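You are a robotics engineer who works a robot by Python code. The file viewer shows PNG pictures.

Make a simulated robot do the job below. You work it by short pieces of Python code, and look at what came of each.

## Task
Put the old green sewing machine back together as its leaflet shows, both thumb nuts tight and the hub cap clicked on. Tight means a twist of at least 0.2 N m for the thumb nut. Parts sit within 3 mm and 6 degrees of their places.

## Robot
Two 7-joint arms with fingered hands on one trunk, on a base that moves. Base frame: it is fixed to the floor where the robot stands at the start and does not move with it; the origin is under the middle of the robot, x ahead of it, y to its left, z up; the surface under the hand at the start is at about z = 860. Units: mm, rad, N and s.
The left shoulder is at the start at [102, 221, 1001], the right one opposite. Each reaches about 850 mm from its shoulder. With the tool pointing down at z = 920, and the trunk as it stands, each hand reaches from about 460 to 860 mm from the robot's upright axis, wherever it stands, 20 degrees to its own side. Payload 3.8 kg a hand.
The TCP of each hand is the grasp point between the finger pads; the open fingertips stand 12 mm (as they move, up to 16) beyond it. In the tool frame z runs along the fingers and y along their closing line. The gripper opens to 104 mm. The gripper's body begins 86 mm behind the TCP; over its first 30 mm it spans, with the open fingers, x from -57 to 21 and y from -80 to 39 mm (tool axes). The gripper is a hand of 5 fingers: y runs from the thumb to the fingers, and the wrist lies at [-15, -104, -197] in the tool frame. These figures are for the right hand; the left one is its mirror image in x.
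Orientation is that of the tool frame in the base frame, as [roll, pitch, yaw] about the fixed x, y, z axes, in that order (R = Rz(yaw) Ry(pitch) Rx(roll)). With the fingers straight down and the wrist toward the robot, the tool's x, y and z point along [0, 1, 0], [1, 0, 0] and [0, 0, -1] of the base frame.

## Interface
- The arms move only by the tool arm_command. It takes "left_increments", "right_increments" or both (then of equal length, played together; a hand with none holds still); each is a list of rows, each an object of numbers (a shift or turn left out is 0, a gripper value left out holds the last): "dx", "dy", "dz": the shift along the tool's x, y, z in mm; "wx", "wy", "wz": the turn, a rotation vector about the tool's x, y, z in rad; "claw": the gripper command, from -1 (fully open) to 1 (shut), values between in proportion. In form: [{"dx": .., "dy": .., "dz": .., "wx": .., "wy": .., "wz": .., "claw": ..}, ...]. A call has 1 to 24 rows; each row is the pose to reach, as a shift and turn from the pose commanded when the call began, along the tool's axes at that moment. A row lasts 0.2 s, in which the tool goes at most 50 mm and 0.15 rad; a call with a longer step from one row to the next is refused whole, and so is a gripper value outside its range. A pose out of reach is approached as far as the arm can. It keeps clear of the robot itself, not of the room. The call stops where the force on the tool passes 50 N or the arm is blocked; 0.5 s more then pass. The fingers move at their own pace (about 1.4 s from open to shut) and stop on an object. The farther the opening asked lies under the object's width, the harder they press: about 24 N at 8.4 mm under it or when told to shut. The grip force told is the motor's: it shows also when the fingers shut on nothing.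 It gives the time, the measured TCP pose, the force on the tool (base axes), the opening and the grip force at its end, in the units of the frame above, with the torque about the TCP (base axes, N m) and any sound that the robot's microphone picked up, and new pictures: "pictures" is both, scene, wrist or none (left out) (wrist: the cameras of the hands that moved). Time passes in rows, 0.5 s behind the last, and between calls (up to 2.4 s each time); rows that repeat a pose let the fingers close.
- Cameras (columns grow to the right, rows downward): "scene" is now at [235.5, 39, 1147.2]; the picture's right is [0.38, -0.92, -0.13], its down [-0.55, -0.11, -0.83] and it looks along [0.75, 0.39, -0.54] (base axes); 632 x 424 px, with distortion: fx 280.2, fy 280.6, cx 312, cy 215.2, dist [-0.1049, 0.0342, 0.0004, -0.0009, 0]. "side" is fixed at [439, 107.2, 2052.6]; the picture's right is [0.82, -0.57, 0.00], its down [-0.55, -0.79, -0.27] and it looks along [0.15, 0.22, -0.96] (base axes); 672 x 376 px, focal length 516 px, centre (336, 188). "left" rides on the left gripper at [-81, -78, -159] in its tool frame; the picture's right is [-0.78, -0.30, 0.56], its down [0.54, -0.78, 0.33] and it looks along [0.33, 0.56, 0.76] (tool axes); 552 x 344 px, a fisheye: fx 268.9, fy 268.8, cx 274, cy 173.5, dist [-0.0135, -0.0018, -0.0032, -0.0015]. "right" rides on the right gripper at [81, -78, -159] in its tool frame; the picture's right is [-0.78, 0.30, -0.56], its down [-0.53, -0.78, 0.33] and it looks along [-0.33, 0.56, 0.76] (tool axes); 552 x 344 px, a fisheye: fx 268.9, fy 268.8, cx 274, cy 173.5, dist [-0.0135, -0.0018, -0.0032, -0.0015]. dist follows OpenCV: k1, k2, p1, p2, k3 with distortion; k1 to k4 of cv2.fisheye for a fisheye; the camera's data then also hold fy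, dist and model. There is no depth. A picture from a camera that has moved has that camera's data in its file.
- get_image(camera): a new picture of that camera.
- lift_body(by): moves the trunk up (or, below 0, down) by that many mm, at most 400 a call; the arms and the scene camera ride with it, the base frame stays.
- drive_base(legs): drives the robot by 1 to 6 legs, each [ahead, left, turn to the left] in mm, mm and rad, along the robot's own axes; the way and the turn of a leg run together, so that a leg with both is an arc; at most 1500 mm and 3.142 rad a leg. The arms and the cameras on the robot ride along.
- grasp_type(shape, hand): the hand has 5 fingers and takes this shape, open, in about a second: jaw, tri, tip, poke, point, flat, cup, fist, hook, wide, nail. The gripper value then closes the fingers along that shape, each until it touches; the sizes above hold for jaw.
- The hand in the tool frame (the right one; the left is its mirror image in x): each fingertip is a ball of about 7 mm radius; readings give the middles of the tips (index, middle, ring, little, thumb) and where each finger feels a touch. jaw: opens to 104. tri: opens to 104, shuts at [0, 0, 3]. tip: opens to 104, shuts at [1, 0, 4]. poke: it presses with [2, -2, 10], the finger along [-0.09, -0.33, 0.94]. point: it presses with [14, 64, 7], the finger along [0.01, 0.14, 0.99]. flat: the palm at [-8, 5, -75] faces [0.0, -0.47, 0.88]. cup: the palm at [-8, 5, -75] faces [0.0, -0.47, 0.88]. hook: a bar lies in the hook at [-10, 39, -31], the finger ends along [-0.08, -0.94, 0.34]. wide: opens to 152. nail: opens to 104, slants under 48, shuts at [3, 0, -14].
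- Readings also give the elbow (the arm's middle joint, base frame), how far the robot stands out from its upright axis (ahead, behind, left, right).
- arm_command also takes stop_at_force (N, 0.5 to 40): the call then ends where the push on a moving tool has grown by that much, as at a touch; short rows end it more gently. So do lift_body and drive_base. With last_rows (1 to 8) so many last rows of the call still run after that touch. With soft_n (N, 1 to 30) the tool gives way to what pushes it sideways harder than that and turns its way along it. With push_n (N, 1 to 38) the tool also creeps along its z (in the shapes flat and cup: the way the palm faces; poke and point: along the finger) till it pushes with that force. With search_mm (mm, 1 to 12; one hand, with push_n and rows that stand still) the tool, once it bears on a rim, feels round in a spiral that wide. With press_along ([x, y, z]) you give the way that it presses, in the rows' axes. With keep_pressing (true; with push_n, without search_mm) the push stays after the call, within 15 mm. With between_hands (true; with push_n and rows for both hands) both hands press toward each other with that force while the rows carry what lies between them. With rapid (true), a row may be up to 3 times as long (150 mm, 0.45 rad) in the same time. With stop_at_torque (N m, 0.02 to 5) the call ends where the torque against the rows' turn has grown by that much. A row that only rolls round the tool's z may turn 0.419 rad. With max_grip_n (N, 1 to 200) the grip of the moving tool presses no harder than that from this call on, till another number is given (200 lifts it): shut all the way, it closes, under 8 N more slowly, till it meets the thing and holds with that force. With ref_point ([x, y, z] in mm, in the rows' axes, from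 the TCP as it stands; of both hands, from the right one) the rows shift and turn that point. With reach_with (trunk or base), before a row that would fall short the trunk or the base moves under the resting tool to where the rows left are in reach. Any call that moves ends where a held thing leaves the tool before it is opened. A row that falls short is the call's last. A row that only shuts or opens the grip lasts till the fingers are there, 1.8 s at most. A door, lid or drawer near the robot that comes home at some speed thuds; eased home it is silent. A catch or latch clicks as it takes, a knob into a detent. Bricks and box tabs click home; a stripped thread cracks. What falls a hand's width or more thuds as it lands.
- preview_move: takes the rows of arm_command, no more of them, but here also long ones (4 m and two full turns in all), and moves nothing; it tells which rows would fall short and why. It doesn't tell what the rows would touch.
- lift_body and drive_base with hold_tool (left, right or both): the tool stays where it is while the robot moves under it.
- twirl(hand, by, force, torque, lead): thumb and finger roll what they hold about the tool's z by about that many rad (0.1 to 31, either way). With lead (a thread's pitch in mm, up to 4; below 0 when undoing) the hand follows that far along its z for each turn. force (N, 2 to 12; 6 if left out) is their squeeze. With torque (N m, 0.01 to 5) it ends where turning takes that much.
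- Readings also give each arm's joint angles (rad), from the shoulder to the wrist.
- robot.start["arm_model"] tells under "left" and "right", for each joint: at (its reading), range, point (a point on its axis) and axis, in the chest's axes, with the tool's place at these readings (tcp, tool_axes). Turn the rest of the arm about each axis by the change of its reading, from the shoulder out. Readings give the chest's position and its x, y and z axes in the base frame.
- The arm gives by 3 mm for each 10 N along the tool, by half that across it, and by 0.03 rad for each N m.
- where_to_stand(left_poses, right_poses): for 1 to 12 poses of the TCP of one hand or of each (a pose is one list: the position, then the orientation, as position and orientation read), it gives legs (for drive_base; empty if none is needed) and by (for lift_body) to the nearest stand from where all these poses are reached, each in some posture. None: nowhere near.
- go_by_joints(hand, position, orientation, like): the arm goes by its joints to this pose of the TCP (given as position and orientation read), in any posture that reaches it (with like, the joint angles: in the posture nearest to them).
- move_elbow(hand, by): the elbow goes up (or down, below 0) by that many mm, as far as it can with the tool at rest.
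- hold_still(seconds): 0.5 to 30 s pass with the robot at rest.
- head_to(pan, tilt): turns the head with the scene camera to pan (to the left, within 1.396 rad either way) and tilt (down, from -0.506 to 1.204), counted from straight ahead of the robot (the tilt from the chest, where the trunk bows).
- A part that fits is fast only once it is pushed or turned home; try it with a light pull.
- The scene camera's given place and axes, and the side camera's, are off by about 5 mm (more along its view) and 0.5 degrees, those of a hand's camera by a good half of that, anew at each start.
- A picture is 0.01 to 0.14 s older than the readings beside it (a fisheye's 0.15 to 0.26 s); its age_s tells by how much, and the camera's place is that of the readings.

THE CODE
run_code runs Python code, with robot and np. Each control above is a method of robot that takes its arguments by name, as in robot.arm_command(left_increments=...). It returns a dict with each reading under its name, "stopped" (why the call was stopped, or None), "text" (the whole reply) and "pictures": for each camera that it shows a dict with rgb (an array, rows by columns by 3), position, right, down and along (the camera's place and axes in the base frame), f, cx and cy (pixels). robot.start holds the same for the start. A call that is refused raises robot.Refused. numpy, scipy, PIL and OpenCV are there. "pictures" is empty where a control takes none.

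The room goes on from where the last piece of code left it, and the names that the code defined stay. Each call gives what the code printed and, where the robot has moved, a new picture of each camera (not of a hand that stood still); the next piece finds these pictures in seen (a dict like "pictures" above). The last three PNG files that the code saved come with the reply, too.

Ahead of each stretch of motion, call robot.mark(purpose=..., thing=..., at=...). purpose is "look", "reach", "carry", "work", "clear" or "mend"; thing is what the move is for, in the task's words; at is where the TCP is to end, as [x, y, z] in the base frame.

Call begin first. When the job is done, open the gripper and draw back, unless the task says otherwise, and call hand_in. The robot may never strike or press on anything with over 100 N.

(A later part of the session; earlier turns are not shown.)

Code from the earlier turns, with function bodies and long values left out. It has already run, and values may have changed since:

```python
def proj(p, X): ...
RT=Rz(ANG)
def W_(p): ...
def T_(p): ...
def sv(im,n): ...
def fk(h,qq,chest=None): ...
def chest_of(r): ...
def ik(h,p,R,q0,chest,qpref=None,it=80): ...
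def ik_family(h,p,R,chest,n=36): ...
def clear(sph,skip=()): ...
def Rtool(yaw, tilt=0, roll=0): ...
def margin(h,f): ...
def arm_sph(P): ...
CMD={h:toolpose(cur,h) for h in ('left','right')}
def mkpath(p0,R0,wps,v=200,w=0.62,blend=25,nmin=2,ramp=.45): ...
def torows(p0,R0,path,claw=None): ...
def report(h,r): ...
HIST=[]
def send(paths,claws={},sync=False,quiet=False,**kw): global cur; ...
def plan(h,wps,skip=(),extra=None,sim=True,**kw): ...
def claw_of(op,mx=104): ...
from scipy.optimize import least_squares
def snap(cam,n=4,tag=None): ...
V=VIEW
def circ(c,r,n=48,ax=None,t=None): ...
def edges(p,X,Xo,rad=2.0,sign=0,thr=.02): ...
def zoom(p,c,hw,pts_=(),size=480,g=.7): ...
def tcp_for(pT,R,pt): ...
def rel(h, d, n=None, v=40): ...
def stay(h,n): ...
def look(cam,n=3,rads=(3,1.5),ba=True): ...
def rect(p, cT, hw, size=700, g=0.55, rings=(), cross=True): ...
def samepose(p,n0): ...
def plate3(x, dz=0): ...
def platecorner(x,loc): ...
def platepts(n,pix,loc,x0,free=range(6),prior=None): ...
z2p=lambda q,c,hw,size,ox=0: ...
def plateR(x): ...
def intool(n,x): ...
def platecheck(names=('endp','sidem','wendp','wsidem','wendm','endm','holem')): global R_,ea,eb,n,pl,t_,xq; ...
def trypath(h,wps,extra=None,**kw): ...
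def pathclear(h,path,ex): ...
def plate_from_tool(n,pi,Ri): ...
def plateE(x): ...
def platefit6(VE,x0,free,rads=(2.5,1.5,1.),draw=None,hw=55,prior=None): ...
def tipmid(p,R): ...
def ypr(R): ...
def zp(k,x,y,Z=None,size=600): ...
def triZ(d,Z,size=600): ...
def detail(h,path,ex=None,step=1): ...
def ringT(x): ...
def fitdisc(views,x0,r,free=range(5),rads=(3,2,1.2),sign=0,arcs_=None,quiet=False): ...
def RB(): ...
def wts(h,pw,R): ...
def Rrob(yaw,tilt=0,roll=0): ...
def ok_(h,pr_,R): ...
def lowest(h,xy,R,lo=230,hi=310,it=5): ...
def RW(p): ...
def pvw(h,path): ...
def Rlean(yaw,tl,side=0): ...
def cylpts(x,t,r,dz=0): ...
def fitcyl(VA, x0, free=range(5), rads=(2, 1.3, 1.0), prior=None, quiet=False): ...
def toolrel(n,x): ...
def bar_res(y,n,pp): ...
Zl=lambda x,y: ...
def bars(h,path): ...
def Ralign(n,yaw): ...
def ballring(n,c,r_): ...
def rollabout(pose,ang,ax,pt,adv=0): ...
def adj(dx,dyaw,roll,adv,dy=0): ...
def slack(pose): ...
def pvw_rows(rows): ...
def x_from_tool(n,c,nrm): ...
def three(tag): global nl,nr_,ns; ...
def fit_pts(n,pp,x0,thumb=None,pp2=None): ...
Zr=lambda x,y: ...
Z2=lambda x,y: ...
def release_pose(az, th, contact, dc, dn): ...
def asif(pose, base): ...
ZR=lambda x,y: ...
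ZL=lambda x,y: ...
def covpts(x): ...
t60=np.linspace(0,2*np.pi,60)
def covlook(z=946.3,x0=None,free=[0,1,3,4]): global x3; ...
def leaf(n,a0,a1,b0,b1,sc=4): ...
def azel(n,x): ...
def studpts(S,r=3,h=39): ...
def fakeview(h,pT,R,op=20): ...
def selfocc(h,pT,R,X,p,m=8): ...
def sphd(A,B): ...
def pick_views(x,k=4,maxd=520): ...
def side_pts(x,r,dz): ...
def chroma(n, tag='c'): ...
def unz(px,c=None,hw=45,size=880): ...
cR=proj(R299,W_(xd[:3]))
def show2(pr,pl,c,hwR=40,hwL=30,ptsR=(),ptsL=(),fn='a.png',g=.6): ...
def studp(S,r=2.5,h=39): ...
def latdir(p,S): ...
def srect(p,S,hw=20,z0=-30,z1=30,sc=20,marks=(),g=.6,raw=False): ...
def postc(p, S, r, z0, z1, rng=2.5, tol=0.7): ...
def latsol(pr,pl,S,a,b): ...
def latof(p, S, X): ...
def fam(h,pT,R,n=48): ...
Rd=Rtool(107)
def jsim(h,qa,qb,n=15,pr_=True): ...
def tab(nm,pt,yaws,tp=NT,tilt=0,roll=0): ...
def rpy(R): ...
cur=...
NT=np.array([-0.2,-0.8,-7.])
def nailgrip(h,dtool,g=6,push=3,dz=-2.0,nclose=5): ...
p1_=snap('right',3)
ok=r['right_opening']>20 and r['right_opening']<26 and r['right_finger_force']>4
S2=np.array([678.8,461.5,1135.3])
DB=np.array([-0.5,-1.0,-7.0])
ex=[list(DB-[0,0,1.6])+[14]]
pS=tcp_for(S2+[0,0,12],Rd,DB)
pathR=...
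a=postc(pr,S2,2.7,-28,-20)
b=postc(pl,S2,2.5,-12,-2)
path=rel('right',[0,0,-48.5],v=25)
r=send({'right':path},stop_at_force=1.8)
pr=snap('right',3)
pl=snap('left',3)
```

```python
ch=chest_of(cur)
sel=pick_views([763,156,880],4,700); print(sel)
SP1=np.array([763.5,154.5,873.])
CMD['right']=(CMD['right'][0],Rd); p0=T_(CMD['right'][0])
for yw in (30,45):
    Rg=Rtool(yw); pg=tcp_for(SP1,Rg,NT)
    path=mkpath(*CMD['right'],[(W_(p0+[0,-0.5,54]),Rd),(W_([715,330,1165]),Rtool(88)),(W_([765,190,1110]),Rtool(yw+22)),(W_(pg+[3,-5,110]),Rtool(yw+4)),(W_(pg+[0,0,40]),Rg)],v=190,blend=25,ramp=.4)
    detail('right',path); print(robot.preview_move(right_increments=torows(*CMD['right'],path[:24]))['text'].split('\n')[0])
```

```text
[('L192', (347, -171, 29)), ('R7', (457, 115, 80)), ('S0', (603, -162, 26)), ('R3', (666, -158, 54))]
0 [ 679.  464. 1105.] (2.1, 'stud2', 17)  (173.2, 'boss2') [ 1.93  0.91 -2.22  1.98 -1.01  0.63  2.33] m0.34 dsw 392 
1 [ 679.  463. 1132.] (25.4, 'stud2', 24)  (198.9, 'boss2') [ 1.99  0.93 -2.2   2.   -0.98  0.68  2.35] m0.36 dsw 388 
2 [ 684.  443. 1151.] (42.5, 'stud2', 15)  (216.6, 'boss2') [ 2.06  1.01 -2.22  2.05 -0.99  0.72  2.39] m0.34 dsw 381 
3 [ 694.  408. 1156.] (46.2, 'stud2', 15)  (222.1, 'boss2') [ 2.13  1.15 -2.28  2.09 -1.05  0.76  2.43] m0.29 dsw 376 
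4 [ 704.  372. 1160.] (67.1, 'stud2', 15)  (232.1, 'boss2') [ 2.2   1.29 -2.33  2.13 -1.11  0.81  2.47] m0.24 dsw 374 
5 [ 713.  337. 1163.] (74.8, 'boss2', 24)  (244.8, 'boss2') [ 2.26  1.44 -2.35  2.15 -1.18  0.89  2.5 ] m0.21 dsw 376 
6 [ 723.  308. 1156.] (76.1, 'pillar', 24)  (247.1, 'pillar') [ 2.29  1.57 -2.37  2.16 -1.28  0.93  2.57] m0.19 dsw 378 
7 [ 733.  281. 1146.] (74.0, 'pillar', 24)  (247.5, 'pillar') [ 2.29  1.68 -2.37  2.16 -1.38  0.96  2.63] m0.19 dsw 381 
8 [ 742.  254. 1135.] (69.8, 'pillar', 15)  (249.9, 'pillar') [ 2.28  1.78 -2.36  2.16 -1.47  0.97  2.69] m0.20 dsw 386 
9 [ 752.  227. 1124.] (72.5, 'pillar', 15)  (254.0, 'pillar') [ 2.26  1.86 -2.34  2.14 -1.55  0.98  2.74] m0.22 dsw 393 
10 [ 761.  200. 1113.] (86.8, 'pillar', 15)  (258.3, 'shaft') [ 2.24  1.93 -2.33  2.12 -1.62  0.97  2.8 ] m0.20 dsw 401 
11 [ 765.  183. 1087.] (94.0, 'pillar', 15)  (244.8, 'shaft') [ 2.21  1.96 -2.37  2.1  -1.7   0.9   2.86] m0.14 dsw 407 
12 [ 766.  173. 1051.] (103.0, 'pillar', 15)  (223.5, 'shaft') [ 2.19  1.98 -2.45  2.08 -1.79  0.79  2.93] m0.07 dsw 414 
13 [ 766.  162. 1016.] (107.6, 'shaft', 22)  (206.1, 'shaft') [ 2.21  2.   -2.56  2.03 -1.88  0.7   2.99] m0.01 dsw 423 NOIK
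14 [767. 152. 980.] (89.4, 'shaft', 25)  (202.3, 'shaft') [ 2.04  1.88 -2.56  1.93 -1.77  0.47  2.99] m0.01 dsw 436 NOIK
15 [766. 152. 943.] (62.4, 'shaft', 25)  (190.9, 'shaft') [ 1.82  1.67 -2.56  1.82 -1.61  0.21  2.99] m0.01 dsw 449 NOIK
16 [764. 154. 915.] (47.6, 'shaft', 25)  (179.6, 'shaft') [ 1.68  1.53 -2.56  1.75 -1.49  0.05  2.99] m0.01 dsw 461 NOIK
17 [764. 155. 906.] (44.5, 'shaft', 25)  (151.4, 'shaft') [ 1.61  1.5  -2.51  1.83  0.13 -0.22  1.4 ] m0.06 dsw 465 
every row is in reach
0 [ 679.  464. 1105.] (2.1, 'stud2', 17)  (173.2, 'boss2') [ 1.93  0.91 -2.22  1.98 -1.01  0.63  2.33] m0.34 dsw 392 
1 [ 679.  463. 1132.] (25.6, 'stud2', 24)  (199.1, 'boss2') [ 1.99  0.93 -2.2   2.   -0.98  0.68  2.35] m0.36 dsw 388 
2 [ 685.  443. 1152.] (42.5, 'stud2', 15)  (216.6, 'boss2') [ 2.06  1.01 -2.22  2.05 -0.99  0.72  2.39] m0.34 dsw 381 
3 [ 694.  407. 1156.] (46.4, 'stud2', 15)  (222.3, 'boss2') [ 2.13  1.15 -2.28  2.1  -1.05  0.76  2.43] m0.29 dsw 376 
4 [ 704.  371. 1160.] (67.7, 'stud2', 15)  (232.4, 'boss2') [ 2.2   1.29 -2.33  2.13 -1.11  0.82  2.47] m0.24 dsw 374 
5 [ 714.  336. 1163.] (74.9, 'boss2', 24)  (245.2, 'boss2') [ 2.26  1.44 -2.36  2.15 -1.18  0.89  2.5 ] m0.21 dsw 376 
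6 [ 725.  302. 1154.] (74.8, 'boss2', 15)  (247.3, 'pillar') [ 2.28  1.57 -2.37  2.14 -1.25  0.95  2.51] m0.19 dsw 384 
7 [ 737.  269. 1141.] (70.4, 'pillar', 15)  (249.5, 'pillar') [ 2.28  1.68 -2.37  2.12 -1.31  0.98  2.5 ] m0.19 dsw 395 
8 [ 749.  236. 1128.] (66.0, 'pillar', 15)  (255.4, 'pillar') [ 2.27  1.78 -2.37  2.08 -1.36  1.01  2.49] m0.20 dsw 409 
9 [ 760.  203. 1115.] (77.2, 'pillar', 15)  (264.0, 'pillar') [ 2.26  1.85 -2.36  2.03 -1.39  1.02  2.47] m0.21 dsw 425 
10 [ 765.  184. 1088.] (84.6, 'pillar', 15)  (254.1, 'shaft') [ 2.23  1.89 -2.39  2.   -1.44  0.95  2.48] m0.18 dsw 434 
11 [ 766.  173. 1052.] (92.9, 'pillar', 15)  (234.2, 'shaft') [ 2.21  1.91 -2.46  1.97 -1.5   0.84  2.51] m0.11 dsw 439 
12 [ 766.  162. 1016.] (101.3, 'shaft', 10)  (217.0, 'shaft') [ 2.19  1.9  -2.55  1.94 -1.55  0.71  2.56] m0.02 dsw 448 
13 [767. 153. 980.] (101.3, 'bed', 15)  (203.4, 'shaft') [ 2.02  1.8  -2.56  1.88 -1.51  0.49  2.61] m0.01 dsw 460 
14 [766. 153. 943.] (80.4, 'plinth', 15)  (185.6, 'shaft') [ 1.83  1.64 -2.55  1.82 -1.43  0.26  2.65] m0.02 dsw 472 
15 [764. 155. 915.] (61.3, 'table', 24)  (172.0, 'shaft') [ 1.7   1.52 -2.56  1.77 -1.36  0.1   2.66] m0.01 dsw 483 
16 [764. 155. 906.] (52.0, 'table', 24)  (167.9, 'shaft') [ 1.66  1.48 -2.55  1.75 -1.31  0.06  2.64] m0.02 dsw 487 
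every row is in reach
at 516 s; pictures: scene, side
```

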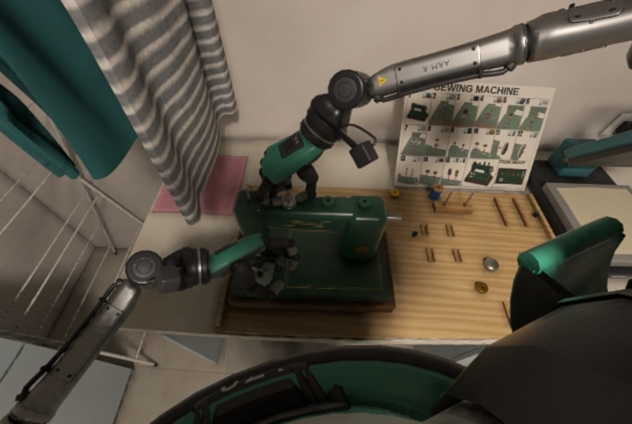

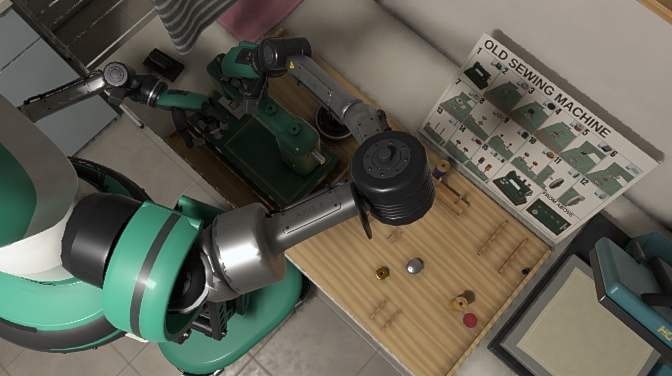

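```python
def jsearch(qa,targets,cond,k=10):
    res=[]
    for pH,R in targets:
      for f in ik_family('right',W_(pH),R,ch,36):
        if cond(f) and margin('right',f)>.2:
            o=jsim('right',qa,f,n=21,pr_=False); P=np.array([a[0] for a in o]); A_,B_=P[0],P[-1]; u_=(B_-A_)/np.linalg.norm(B_-A_); s_=np.clip((P-A_)@u_,0,np.linalg.norm(B_-A_)); dev=np.linalg.norm(P-A_-s_[:,None]*u_,axis=1).max()
            res.append((round(dev),list(pH),ypr(R)[0],f.round(2),P[:,2].min(),min(a[1] for a in o),min(a[2] for a in o),min(a[3] for a in o)))
    res.sort(key=lambda a:a[0]); return res
qa,ok=ik('right',W_([690,440,1175]),Rtool(100),cur['right_joint angles'],ch); print(qa)
res=jsearch(qa,[([775,140,z],Rtool(y)) for z in (1020,1100) for y in (30,45,60)],lambda f:f[1]<1.25 and f[5]<0 and -1.2<f[2]<.6)
for a in res[:24]: print(a)
```

```text
[ 2.14  1.03 -2.24  2.07 -1.    0.74  2.48]
(173, [775, 140, 1020], np.float64(45.0), array([-0.83,  1.09,  0.58,  1.94,  1.41, -0.81, -0.42]), np.float64(1020.0), (55.1, 'shirt'), (123.7, 'pillar'), 110)
(175, [775, 140, 1020], np.float64(30.0), array([-0.86,  1.05,  0.58,  2.04,  1.1 , -0.79,  0.02]), np.float64(1020.0), (50.1, 'shirt'), (119.3, 'pillar'), 108)
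(189, [775, 140, 1020], np.float64(60.0), array([-0.75,  1.14,  0.52,  1.84,  1.65, -0.9 , -0.81]), np.float64(1019.0), (59.9, 'shirt'), (132.9, 'pillar'), 110)
(200, [775, 140, 1020], np.float64(45.0), array([-0.67,  0.96,  0.53,  1.94,  1.32, -0.94, -0.46]), np.float64(1020.0), (41.1, 'shirt'), (128.8, 'pillar'), 110)
(201, [775, 140, 1020], np.float64(30.0), array([-0.71,  0.92,  0.54,  2.04,  1.06, -0.91, -0.06]), np.float64(1020.0), (36.4, 'shirt'), (123.8, 'pillar'), 110)
(206, [775, 140, 1020], np.float64(60.0), array([-0.6 ,  1.02,  0.48,  1.84,  1.54, -1.03, -0.81]), np.float64(1020.0), (47.1, 'shirt'), (138.5, 'pillar'), 110)
(228, [775, 140, 1020], np.float64(45.0), array([-0.55,  0.83,  0.53,  1.94,  1.24, -1.07, -0.5 ]), np.float64(1020.0), (27.7, 'shirt'), (136.1, 'pillar'), 110)
(230, [775, 140, 1020], np.float64(60.0), array([-0.48,  0.89,  0.49,  1.84,  1.43, -1.16, -0.82]), np.float64(1020.0), (33.3, 'shirt'), (146.0, 'pillar'), 110)
(231, [775, 140, 1020], np.float64(30.0), array([-0.59,  0.78,  0.53,  2.04,  1.  , -1.03, -0.15]), np.float64(1020.0), (23.1, 'shirt'), (129.8, 'pillar'), 110)
(258, [775, 140, 1020], np.float64(45.0), array([-0.45,  0.7 ,  0.54,  1.94,  1.15, -1.2 , -0.56]), np.float64(1020.0), (15.0, 'shirt'), (142.9, 'pillar'), 110)
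(259, [775, 140, 1020], np.float64(60.0), array([-0.38,  0.76,  0.51,  1.84,  1.32, -1.29, -0.85]), np.float64(1020.0), (20.4, 'shirt'), (152.2, 'pillar'), 110)
(260, [775, 140, 1020], np.float64(30.0), array([-0.48,  0.65,  0.54,  2.04,  0.94, -1.15, -0.24]), np.float64(1020.0), (9.5, 'shirt'), (134.7, 'pillar'), 110)
(290, [775, 140, 1020], np.float64(45.0), array([-0.35,  0.57,  0.57,  1.94,  1.06, -1.32, -0.62]), np.float64(1020.0), (2.9, 'shirt'), (143.6, 'pillar'), 110)
(290, [775, 140, 1020], np.float64(60.0), array([-0.28,  0.63,  0.54,  1.84,  1.21, -1.42, -0.89]), np.float64(1020.0), (8.5, 'shirt'), (154.0, 'pillar'), 110)
(294, [775, 140, 1020], np.float64(30.0), array([-0.39,  0.52,  0.56,  2.04,  0.87, -1.26, -0.33]), np.float64(1020.0), (-2.5, 'shirt'), (132.8, 'pillar'), 110)
(323, [775, 140, 1020], np.float64(60.0), array([-0.19,  0.51,  0.59,  1.84,  1.1 , -1.54, -0.94]), np.float64(1020.0), (-2.3, 'shirt'), (148.5, 'shaft'), 110)
(327, [775, 140, 1020], np.float64(30.0), array([-0.29,  0.39,  0.6 ,  2.04,  0.79, -1.36, -0.43]), np.float64(1020.0), (-12.9, 'shirt'), (124.8, 'pillar'), 110)
at 516 s; pictures: none, as the robot has not moved
```

```python
qa,ok=ik('right',W_([688,440,1172]),Rtool(105),cur['right_joint angles'],ch); print(qa)
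res=jsearch(qa,[([770,145,z],Rtool(y)) for z in (1020,1100) for y in (60,75,90)],lambda f:f[1]<1.45 and f[5]>0 and -1.6<f[2]<.6)
for a in res[:30]: print(a)
```

```text
[ 2.09  1.02 -2.2   2.04 -0.95  0.78  2.37]
(39, [770, 145, 1100], np.float64(90.0), array([-0.53,  1.26,  0.51,  1.74, -1.23,  1.34,  1.91]), np.float64(1099.0), (52.6, 'stud2'), (186.8, 'pillar'), 99)
(43, [770, 145, 1100], np.float64(90.0), array([-0.35,  1.14,  0.45,  1.74, -1.36,  1.46,  1.94]), np.float64(1100.0), (57.4, 'stud2'), (197.0, 'pillar'), 100)
(51, [770, 145, 1100], np.float64(90.0), array([-0.22,  1.01,  0.44,  1.74, -1.48,  1.58,  1.96]), np.float64(1100.0), (61.4, 'stud2'), (204.0, 'pillar'), 100)
(52, [770, 145, 1100], np.float64(75.0), array([-0.51,  1.08,  0.6 ,  1.85, -1.45,  1.33,  2.19]), np.float64(1100.0), (55.3, 'stud2'), (186.8, 'pillar'), 97)
(54, [770, 145, 1020], np.float64(90.0), array([-0.49,  1.37,  0.18,  1.64, -1.11,  1.08,  1.73]), np.float64(1020.0), (25.7, 'pillar'), (151.4, 'pillar'), 94)
(57, [770, 145, 1020], np.float64(75.0), array([-0.81,  1.32,  0.49,  1.75, -1.2 ,  0.92,  1.99]), np.float64(1020.0), (16.3, 'pillar'), (136.8, 'pillar'), 91)
(57, [770, 145, 1020], np.float64(90.0), array([-0.39,  1.23,  0.2 ,  1.64, -1.26,  1.2 ,  1.78]), np.float64(1020.0), (30.6, 'pillar'), (155.2, 'pillar'), 95)
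(58, [770, 145, 1100], np.float64(75.0), array([-0.36,  0.96,  0.56,  1.85, -1.57,  1.46,  2.2 ]), np.float64(1100.0), (59.0, 'stud2'), (194.3, 'pillar'), 98)
(60, [770, 145, 1020], np.float64(75.0), array([-0.61,  1.19,  0.4 ,  1.75, -1.35,  1.04,  2.04]), np.float64(1020.0), (25.1, 'pillar'), (140.9, 'pillar'), 92)
(61, [770, 145, 1020], np.float64(90.0), array([-0.31,  1.1 ,  0.24,  1.64, -1.39,  1.31,  1.81]), np.float64(1020.0), (37.6, 'pillar'), (160.9, 'pillar'), 96)
(62, [770, 145, 1020], np.float64(75.0), array([-0.49,  1.06,  0.39,  1.75, -1.48,  1.16,  2.06]), np.float64(1020.0), (34.7, 'stud2'), (146.9, 'pillar'), 93)
(63, [770, 145, 1020], np.float64(60.0), array([-0.76,  1.13,  0.53,  1.86, -1.51,  0.9 ,  2.35]), np.float64(1020.0), (17.1, 'pillar'), (129.6, 'pillar'), 89)
(63, [770, 145, 1100], np.float64(90.0), array([-0.12,  0.89,  0.46,  1.74, -1.6 ,  1.71,  1.96]), np.float64(1100.0), (61.5, 'stud2'), (207.3, 'pillar'), 101)
(66, [770, 145, 1020], np.float64(60.0), array([-0.61,  1.  ,  0.49,  1.86, -1.62,  1.03,  2.35]), np.float64(1020.0), (26.0, 'stud2'), (135.1, 'pillar'), 90)
(66, [770, 145, 1020], np.float64(75.0), array([-0.39,  0.93,  0.41,  1.75, -1.6 ,  1.29,  2.06]), np.float64(1020.0), (44.5, 'stud2'), (153.5, 'pillar'), 94)
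(67, [770, 145, 1020], np.float64(90.0), array([-0.24,  0.97,  0.3 ,  1.64, -1.52,  1.43,  1.82]), np.float64(1020.0), (46.3, 'pillar'), (166.5, 'pillar'), 97)
(69, [770, 145, 1100], np.float64(75.0), array([-0.23,  0.84,  0.56,  1.85, -1.68,  1.59,  2.19]), np.float64(1100.0), (61.5, 'stud2'), (198.3, 'pillar'), 99)
(74, [770, 145, 1020], np.float64(75.0), array([-0.29,  0.8 ,  0.45,  1.75, -1.72,  1.42,  2.05]), np.float64(1020.0), (54.2, 'stud2'), (158.6, 'pillar'), 95)
(75, [770, 145, 1020], np.float64(60.0), array([-0.49,  0.87,  0.49,  1.86, -1.73,  1.17,  2.34]), np.float64(1020.0), (38.4, 'stud2'), (142.3, 'pillar'), 91)
(75, [770, 145, 1020], np.float64(90.0), array([-0.17,  0.85,  0.35,  1.64, -1.65,  1.55,  1.82]), np.float64(1020.0), (55.1, 'pillar'), (170.2, 'pillar'), 98)
(82, [770, 145, 1100], np.float64(75.0), array([-0.12,  0.71,  0.58,  1.85, -1.8 ,  1.72,  2.17]), np.float64(1100.0), (61.5, 'stud2'), (194.4, 'shaft'), 100)
(85, [770, 145, 1020], np.float64(75.0), array([-0.21,  0.68,  0.49,  1.75, -1.84,  1.54,  2.03]), np.float64(1020.0), (58.9, 'stud2'), (160.4, 'pillar'), 97)
(87, [770, 145, 1020], np.float64(60.0), array([-0.39,  0.75,  0.51,  1.86, -1.83,  1.29,  2.31]), np.float64(1020.0), (51.8, 'stud2'), (148.4, 'pillar'), 92)
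(87, [770, 145, 1020], np.float64(90.0), array([-0.1 ,  0.72,  0.41,  1.64, -1.78,  1.67,  1.8 ]), np.float64(1020.0), (61.3, 'pillar'), (170.4, 'pillar'), 100)
(100, [770, 145, 1020], np.float64(75.0), array([-0.12,  0.55,  0.55,  1.75, -1.96,  1.66,  1.99]), np.float64(1020.0), (61.5, 'stud2'), (155.0, 'shaft'), 98)
(101, [770, 145, 1020], np.float64(60.0), array([-0.29,  0.62,  0.54,  1.86, -1.94,  1.42,  2.27]), np.float64(1020.0), (56.4, 'stud2'), (150.3, 'pillar'), 94)
(104, [770, 145, 1020], np.float64(90.0), array([-0.03,  0.6 ,  0.48,  1.64, -1.91,  1.79,  1.77]), np.float64(1020.0), (61.5, 'stud2'), (164.1, 'shaft'), 101)
(119, [770, 145, 1020], np.float64(60.0), array([-0.2 ,  0.49,  0.59,  1.86, -2.05,  1.54,  2.21]), np.float64(1020.0), (59.5, 'stud2'), (145.0, 'shaft'), 95)
at 516 s; pictures: none, as the robot has not moved
```

```python
def qsim(h,path,q0):
    q=np.array(q0); Q=[]; ok=True; ca=1e9
    for p,R in path:
        q,o=ik(h,p,R,q,ch); ok&=o; Q.append(q); ca=min(ca,clear(arm_sph(fk(h,q,ch)[2]))[0])
    Q=np.array(Q); return Q,ok,min(margin(h,q) for q in Q),ca,np.abs(np.diff(Q,axis=0)).max()
out=[]
for pa in ([700,400,1172],[730,320,1172]):
  qa,ok=ik('right',W_(pa),Rtool(98),cur['right_joint angles'],ch)
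  for y in (10,25,40):
    Rg=Rtool(y); pg=tcp_for(SP1,Rg,NT); pH=np.array([772,140,985.])
    for f in ik_family('right',W_(pH),Rg,ch,36):
        if not(f[1]<1.5 and f[5]<0 and margin('right',f)>.25 and -1.6<f[2]<.7): continue
        o=jsim('right',qa,f,n=21,pr_=False); P=np.array([a[0] for a in o]); A_,B_=P[0],P[-1]; u_=(B_-A_)/np.linalg.norm(B_-A_); s_=np.clip((P-A_)@u_,0,np.linalg.norm(B_-A_)); dev=np.linalg.norm(P-A_-s_[:,None]*u_,axis=1).max()
        hc=min(a[1] for a in o)
        if dev>195 or hc[0]<20: continue
        path=mkpath(W_(pH),Rg,[(W_(pg),Rg),(W_([770,150,1000]),Rtool(y+10)),(W_([750,220,1160]),Rtool(60)),(W_([690,440,1170]),Rtool(80)),(W_([679,530,1145]),Rtool(85))],v=200,blend=10)
        Q,ok,m,ca,st=qsim('right',path,f)
        out.append((round(dev),pa,y,f.round(2),hc,'| ret',ok,round(m,2),'q2max %.2f'%Q[:,1].max(),round(st,2),Q[-1].round(1)))
out.sort(key=lambda a:a[0])
for a in out[:30]: print(a)
```

```text
(168, [700, 400, 1172], 25, array([-0.83,  1.05,  0.45,  2.01,  0.94, -0.71,  0.2 ]), (60.8, 'pillar'), '| ret', True, np.float64(0.01), 'q2max 2.39', np.float64(0.24), array([-1.1,  2.4,  1. ,  2. ,  1.7, -0.5,  0.1]))
(168, [700, 400, 1172], 40, array([-0.8 ,  1.08,  0.46,  1.92,  1.29, -0.7 , -0.3 ]), (58.8, 'boss2'), '| ret', True, np.float64(0.07), 'q2max 2.43', np.float64(0.22), array([-1.1,  2.4,  0.9,  2. ,  1.7, -0.5,  0.1]))
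(171, [700, 400, 1172], 10, array([-0.8 ,  1.03,  0.4 ,  2.08,  0.63, -0.82,  0.65]), (58.5, 'pillar'), '| ret', True, np.float64(0.01), 'q2max 2.39', np.float64(0.22), array([-1.1,  2.4,  1. ,  2. ,  1.7, -0.5,  0.1]))
(188, [730, 320, 1172], 25, array([-0.83,  1.05,  0.45,  2.01,  0.94, -0.71,  0.2 ]), (62.1, 'pillar'), '| ret', True, np.float64(0.01), 'q2max 2.39', np.float64(0.24), array([-1.1,  2.4,  1. ,  2. ,  1.7, -0.5,  0.1]))
(188, [730, 320, 1172], 40, array([-0.8 ,  1.08,  0.46,  1.92,  1.29, -0.7 , -0.3 ]), (61.6, 'pillar'), '| ret', True, np.float64(0.07), 'q2max 2.43', np.float64(0.22), array([-1.1,  2.4,  0.9,  2. ,  1.7, -0.5,  0.1]))
(189, [730, 320, 1172], 10, array([-0.8 ,  1.03,  0.4 ,  2.08,  0.63, -0.82,  0.65]), (59.3, 'pillar'), '| ret', True, np.float64(0.01), 'q2max 2.39', np.float64(0.22), array([-1.1,  2.4,  1. ,  2. ,  1.7, -0.5,  0.1]))
at 516 s; pictures: none, as the robot has not moved
```

```python
out=[]
pa=np.array([690,435,1172.]); qa,ok=ik('right',W_(pa),Rtool(105),cur['right_joint angles'],ch)
for y in (80,95):
    Rg=Rtool(y); pg=tcp_for(SP1,Rg,NT); pH=np.array([770,148,1040.])
    for f in ik_family('right',W_(pH),Rg,ch,36):
        if not(f[1]<1.4 and f[5]>0 and margin('right',f)>.2 and -1.6<f[2]<.7): continue
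        o=jsim('right',qa,f,n=21,pr_=False); P=np.array([a[0] for a in o]); A_,B_=P[0],P[-1]; u_=(B_-A_)/np.linalg.norm(B_-A_); s_=np.clip((P-A_)@u_,0,np.linalg.norm(B_-A_)); dev=np.linalg.norm(P-A_-s_[:,None]*u_,axis=1).max()
        hc=min(a[1] for a in o)
        path=mkpath(W_(pH),Rg,[(W_(pg),Rg),(W_([770,150,1000]),Rg),(W_([750,220,1160]),Rtool(100)),(W_([690,440,1170]),Rtool(103)),(W_([679,530,1145]),Rtool(103))],v=200,blend=10)
        Q,ok,m,ca,st=qsim('right',path,f)
        print(round(dev),y,f.round(2),hc,'| ret',ok,round(m,2),'q2max %.2f'%Q[:,1].max(),round(st,2),ca,Q[-1].round(2))
```

```text
51 80 [-0.79  1.33  0.52  1.75 -1.17  1.01  1.94] (23.0, 'pillar') | ret True 0.01 q2max 2.56 0.48 151.2 [-0.98  2.56  0.75  1.9  -0.65  0.48  2.32]
53 80 [-0.58  1.21  0.42  1.75 -1.32  1.13  1.99] (32.3, 'pillar') | ret True 0.02 q2max 2.55 0.19 150.2 [-0.98  2.55  0.76  1.9  -0.67  0.48  2.33]
56 80 [-0.44  1.08  0.4   1.75 -1.45  1.25  2.01] (42.5, 'stud2') | ret True 0.3 q2max 1.41 0.3 126.9 [ 0.8   0.6  -0.77  1.9  -1.82  1.42  2.7 ]
60 80 [-0.34  0.95  0.41  1.75 -1.57  1.38  2.02] (50.6, 'stud2') | ret True 0.31 q2max 1.17 0.16 116.4 [ 0.76  0.56 -0.72  1.9  -1.86  1.46  2.69]
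68 80 [-0.24  0.82  0.45  1.75 -1.69  1.5   2.01] (57.6, 'stud2') | ret True 0.3 q2max 0.99 0.12 96.5 [ 0.69  0.48 -0.62  1.9  -1.93  1.54  2.66]
80 80 [-0.16  0.7   0.49  1.75 -1.81  1.63  1.99] (60.8, 'stud2') | ret True 0.14 q2max 0.82 0.11 74.2 [ 0.62  0.38 -0.52  1.9  -2.02  1.64  2.62]
98 80 [-0.07  0.57  0.54  1.75 -1.93  1.75  1.96] (60.8, 'stud2') | ret True 0.01 q2max 0.68 0.11 57.1 [ 0.56  0.28 -0.43  1.9  -2.11  1.74  2.57]
48 95 [-0.43  1.38  0.18  1.64 -1.1   1.17  1.69] (28.4, 'pillar') | ret True 0.01 q2max 2.56 0.28 135.0 [-0.98  2.56  0.75  1.9  -0.65  0.48  2.32]
51 95 [-0.33  1.25  0.19  1.64 -1.24  1.28  1.74] (33.1, 'pillar') | ret True 0.01 q2max 2.56 0.24 134.1 [-0.98  2.56  0.75  1.9  -0.65  0.48  2.32]
55 95 [-0.26  1.12  0.23  1.64 -1.38  1.4   1.77] (39.3, 'pillar') | ret True 0.3 q2max 1.33 0.25 126.6 [ 0.8   0.6  -0.77  1.9  -1.82  1.42  2.7 ]
61 95 [-0.19  0.99  0.28  1.64 -1.51  1.52  1.79] (45.9, 'pillar') | ret True 0.32 q2max 1.12 0.15 111.3 [ 0.74  0.54 -0.69  1.9  -1.88  1.48  2.69]
70 95 [-0.12  0.86  0.34  1.64 -1.63  1.64  1.79] (52.2, 'pillar') | ret True 0.26 q2max 0.94 0.12 90.8 [ 0.67  0.46 -0.6   1.9  -1.95  1.57  2.66]
83 95 [-0.05  0.74  0.4   1.64 -1.76  1.76  1.77] (58.9, 'pillar') | ret True 0.1 q2max 0.77 0.11 68.3 [ 0.6   0.35 -0.49  1.9  -2.05  1.67  2.61]
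at 516 s; pictures: none, as the robot has not moved
```

```python
p0=T_(CMD['right'][0]); pa=np.array([688,438,1170.])
path=[CMD['right']]*3+mkpath(*CMD['right'],[(W_(p0+[-0.5,-1,52]),Rd),(W_(pa),Rtool(105))],v=110,blend=12,ramp=.3)
robot.mark(purpose='clear',thing='tension disc (second silver disc)',at=list(W_(pa)))
r=send({'right':path},{'right':claw_of(36)})
pl=snap('left',3); samepose(pl,'L302'); sv(srect(pl,S2,24,-50,6,14),'a.png')
ch=chest_of(cur); qa=np.array(cur['right_joint angles']); Rg=Rtool(80); pH=np.array([770,148,1040.]); pg=tcp_for(SP1,Rg,NT)
f=min(ik_family('right',W_(pH),Rg,ch,72),key=lambda f:np.linalg.norm(f-[-0.32,0.93,0.42,1.75,-1.59,1.4,2.02])); print(f)
o=jsim('right',qa,f,pr_=False); print(min(a[1] for a in o),min(a[2] for a in o)); assert min(a[1][0] for a in o)>40
robot.mark(purpose='reach',thing='black spring',at=list(W_(pg)))
def gbj(h,pT,R,f):
    global cur
    r=robot.go_by_joints(hand=h,position=W_(pT).tolist(),orientation=rpy(R),like=list(map(float,f))); cur=r; HIST.append(r); CMD[h]=(W_(pT),R); report(h,r); print(r[h+'_joint angles']); return r
r=gbj('right',pH,Rg,f)
path=plan('right',[(pg+[0,0,38],Rg)],v=150,skip=('table',))
r=send({'right':path},{'right':claw_of(24)})
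pr=look('right',n=5); n=pr['name']
sv(zoom(V[n],proj(V[n],W_(SP1+[0,0,6])),20,[circ(W_(SP1),6,t=t60[::2]),circ(W_(SP1+[0,0,12]),6,t=t60[::2])],size=880,g=.45),'b.png')
```

```text
right t=519.1 T [ 687.58  438.   1170.4 ] yaw 105.0 z [ 0.  0. -1.] F [-0.48 -0.3  -0.2 ] Tq [-0.03  0.04  0.  ] open 35.6 grip 0.0 stop: None | cmd-meas [ 0.42  0.   -0.4 ] 0.3
    {"right joints allow a turn about the tool's z of": [0.349, -5.76]}
view L318
[-0.34  0.95  0.41  1.75 -1.57  1.38  2.02]
(48.9, 'stud2') (168.2, 'pillar')
right t=523.9 T [ 770.34  147.43 1039.2 ] yaw 80.2 z [-0.  0. -1.] F [ 0.98 -0.22 -0.5 ] Tq [-0.01  0.    0.  ] open 35.6 grip 0.1 stop: None | cmd-meas [-0.34  0.57  0.8 ] 0.25
[-0.344, 0.974, 0.401, 1.744, -1.545, 1.354, 2.018]
 sim right rows 7 ik True hand (41.7, 'plinth', 15, 6) arm (165.5, 'pinA', 11, 6) jmargin 0.66 elbow [ 446.   -3. 1183.] q [-0.24  0.83  0.13  1.49 -1.65  1.17  1.79]
 preview: every row is in reach
right t=525.7 T [763.71 153.45 903.6 ] yaw 80.3 z [-0.  0. -1.] F [-0.79 -0.33 -0.3 ] Tq [ 0.01 -0.06  0.  ] open 23.7 grip 0.0 stop: None | cmd-meas [-0.26  1.88  0.4 ] 0.33
    {"right joints allow a turn about the tool's z of": [1.222, -4.363]}
view R319
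 tcp [764.4  155.31 904.24] cmd-act [-0.96  0.02 -0.24] tilt [-2.2   2.41] pts 0 crv 32
at 526 s; pictures: scene, right, side, a.png, b.png
```

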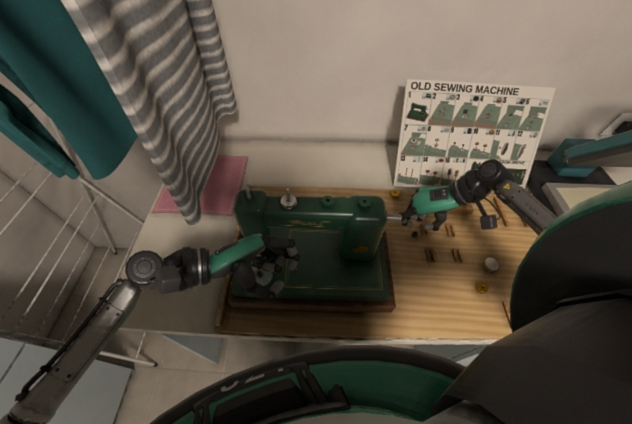

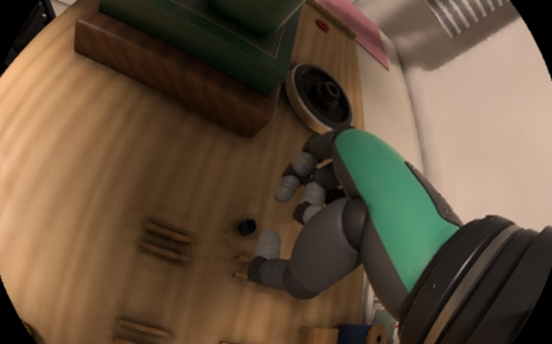

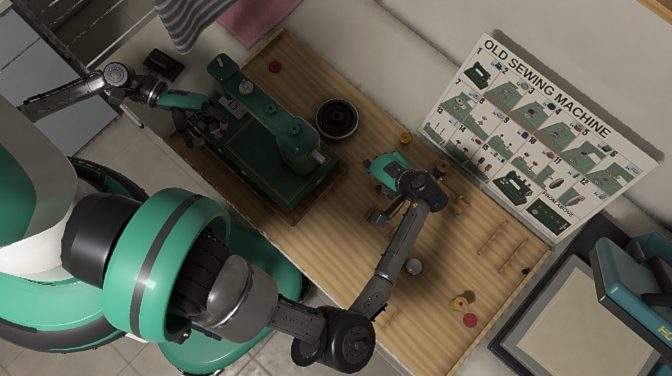

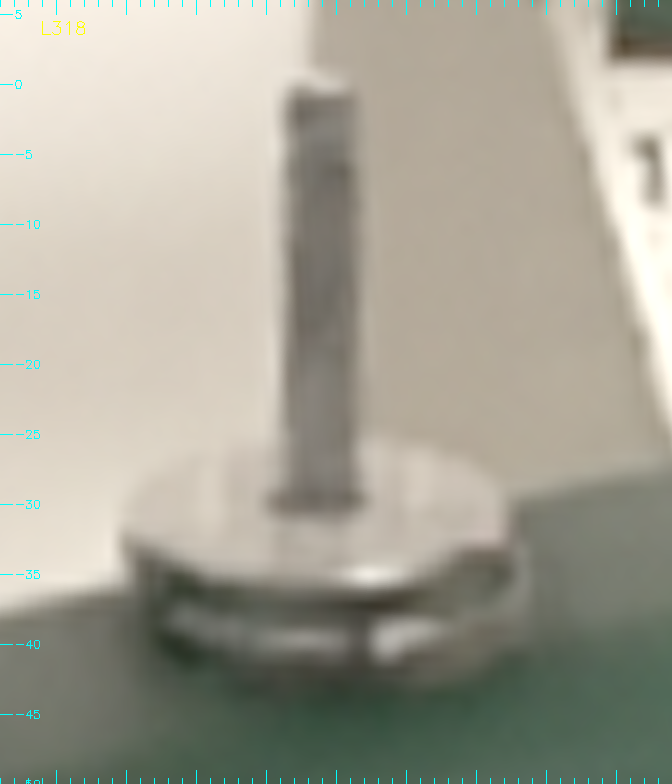

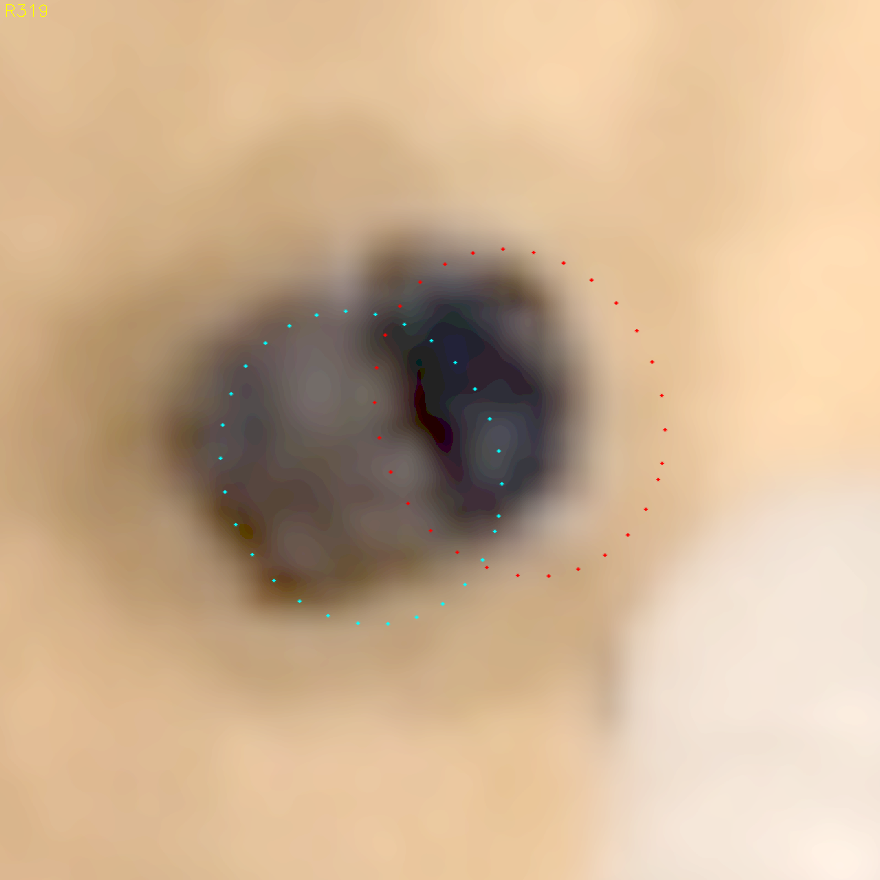

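```python
def silpts(p,x,dr=0):
    # outline of an upright cylinder x=(u,v,z0,h,r): near bottom arc, sides, far top arc (as index lists for smooth fitting)
    d=T_(np.array(p['position']))[:2]-x[:2]; a=np.arctan2(d[1],d[0]); r=x[4]+dr; ph=np.arccos(min(1,x[4]/np.linalg.norm(d)))
    tb=a+np.linspace(-ph,ph,25); tf=a+np.linspace(ph,2*np.pi-ph,25); zs=np.linspace(.1,.9,10)*x[3]
    f=lambda t,z:np.c_[x[0]+r*np.cos(t),x[1]+r*np.sin(t),x[2]+z+0*t]@RT.T
    return [f(tb,0),f(np.full(10,a+ph),zs),f(tf,x[3]),f(np.full(10,a-ph),zs[::-1])]
def fitsil(VS,x0,free=(0,1,3,4),rads=(2.5,1.5,1),sign=1,parts=(0,1,2,3),quiet=False):
    x=np.array(x0,float); free=list(free)
    for rad in rads:
        E=[]
        for n in VS:
            for k,(X,Xo) in enumerate(zip(silpts(V[n],x),silpts(V[n],x,1))):
                if k not in parts: continue
                uv,nr,ok=edges(V[n],X,Xo,rad,sign); E.append((n,k,ok,uv[ok],nr[ok]))
        def f(y):
            xx=x.copy(); xx[free]=y; return np.concatenate([((proj(V[n],silpts(V[n],xx)[k][ok])-uv)*nr).sum(1) for n,k,ok,uv,nr in E])
        so=least_squares(f,x[free],loss='cauchy',f_scale=.3); x[free]=so.x
    if not quiet: print(x.round(2),'n',len(so.fun),'med %.2f'%np.median(np.abs(so.fun)))
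    return x
xsp=fitsil([n],[762,155.3,873,12,5.6]); xsp2=fitsil(['L192'],[763,154.5,873,12,5.8])
ims=[zoom(V[m],proj(V[m],W_(x_[:3]+[0,0,6])),hw,[np.vstack(silpts(V[m],x_))],size=880,g=.4) for m,x_,hw in ((n,xsp,18),('L192',xsp2,12))]
sv(np.hstack(ims),'a.png')
```

```text
[761.   154.57 873.    10.65   5.54] n 64 med 0.28
[764.69 154.94 873.    11.02   5.7 ] n 68 med 0.17
at 526 s; pictures: a.png
```

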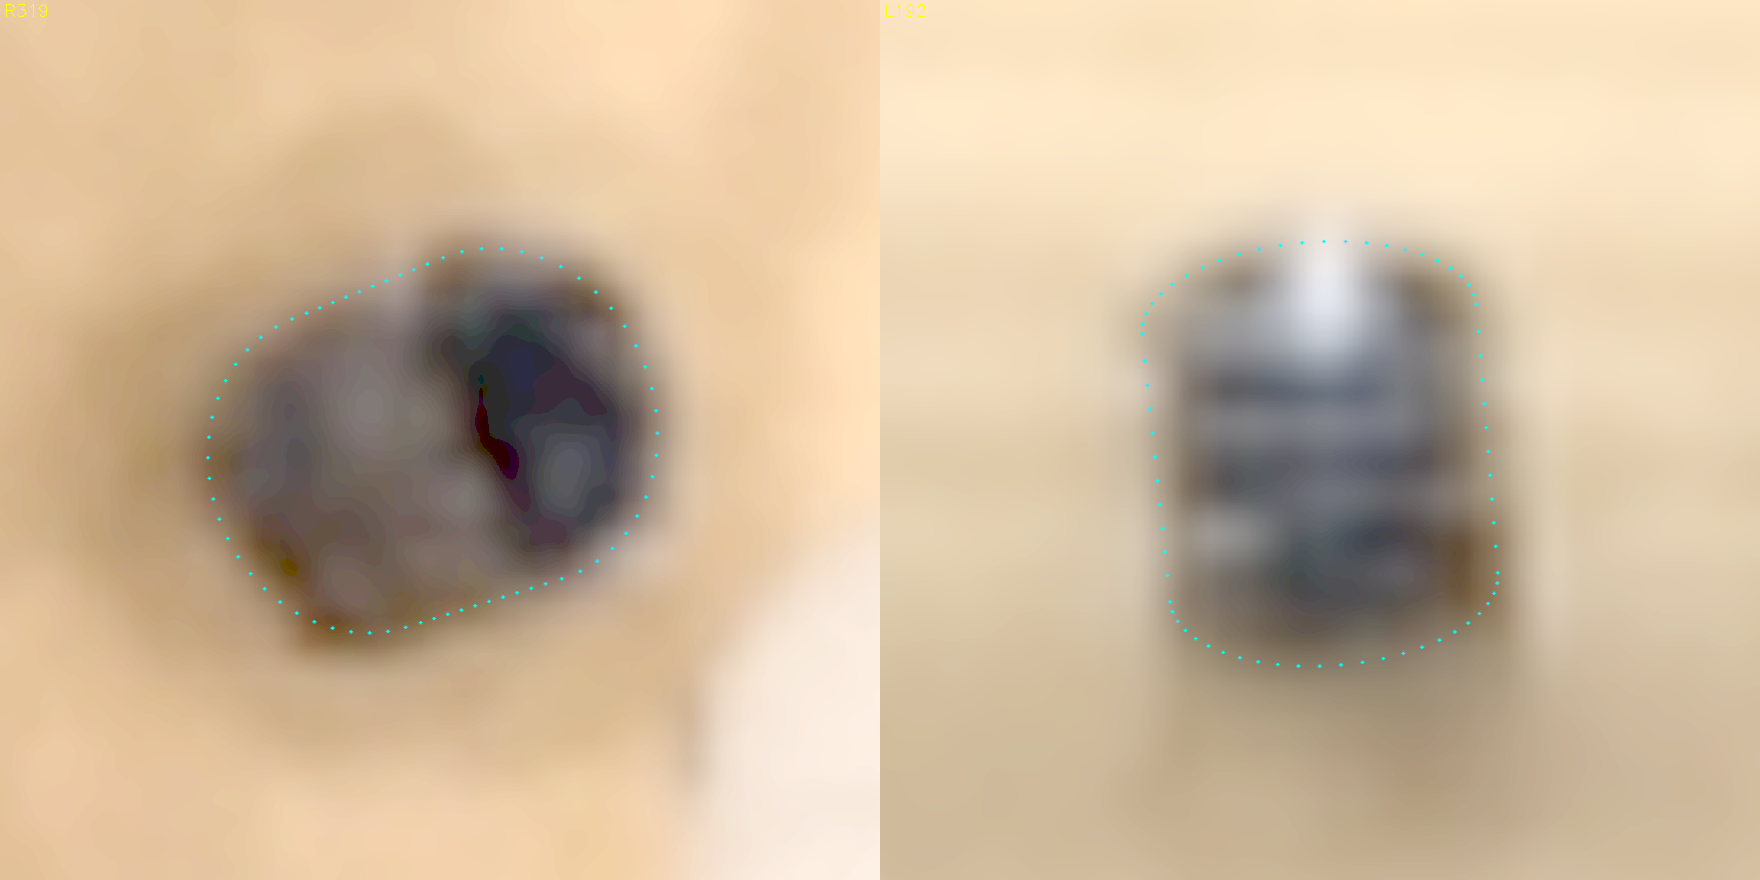

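```python
sv(np.hstack([rect(V[m],[761,135,875],60,size=700,rings=[(6,0,19.7)]) for m in (n,'L192')]),'a.png')
```

```text
at 526 s; pictures: a.png
```

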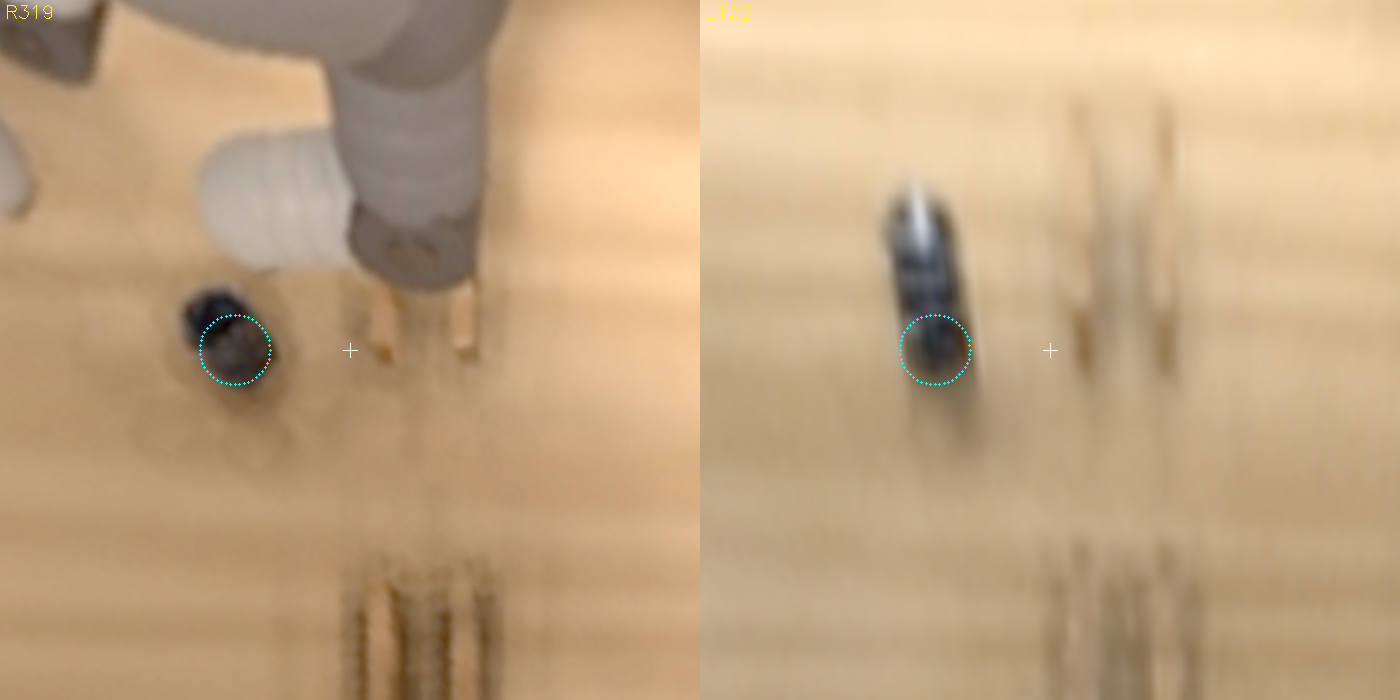

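```python
SP1=np.array([761.3,154.7,872.7]); Rg=Rtool(57); NT=np.array([0.2,-0.8,-7.])
pg=tcp_for(SP1+[0,0,4],Rg,NT)+[-0.5,0.2,-0.4]
path=plan('right',[(pg+[0,0,16],Rtool(58)),(pg,Rg)],v=50,w=.5,skip=('table',),blend=6,ramp=.35)
r=send({'right':path})
pr=look('right',ba=False); n=pr['name']
xsp=fitsil([n],[761.3,154.7,872.7,11,5.6],free=(0,1)); print(toolrel(n,np.r_[xsp[:3],0,0]),r['right_fingertips'][0],r['right_fingertips'][4])
sv(zoom(V[n],cR,45,[np.vstack(silpts(V[n],xsp))],size=880,g=.5),'a.png')
```

```text
sim right rows 8 ik True hand (39.9, 'plinth', 15, 2) arm (165.2, 'shaft', 11, 7) jmargin 0.78 elbow [ 408.    5. 1167.] q [-0.36  0.72  0.18  1.56 -1.83  0.9   2.13]
 preview: every row is in reach
right t=527.6 T [761.26 154.41 868.3 ] yaw 57.4 z [ 0.  0. -1.] F [-0.48 -0.3   0.5 ] Tq [-0.03  0.01  0.  ] open 23.7 grip 0.1 stop: None | cmd-meas [0.14 1.05 1.  ] 0.44
    {"right joints allow a turn about the tool's z of": [0.873, -4.712]}
view R320
 tcp [761.64 154.6  868.29] cmd-act [-0.24  0.86  1.01] tilt [1.97 3.12] pts 0 crv 0
[760.2 153.1 872.7  11.    5.6] n 64 med 0.15
(array([ 0.4 , -2.03, -4.42]), array([ 0.,  0., -1.])) [2.5, 19.3, -13.4] [2.6, -20.3, -14.4]
at 528 s; pictures: scene, right, side, a.png
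```

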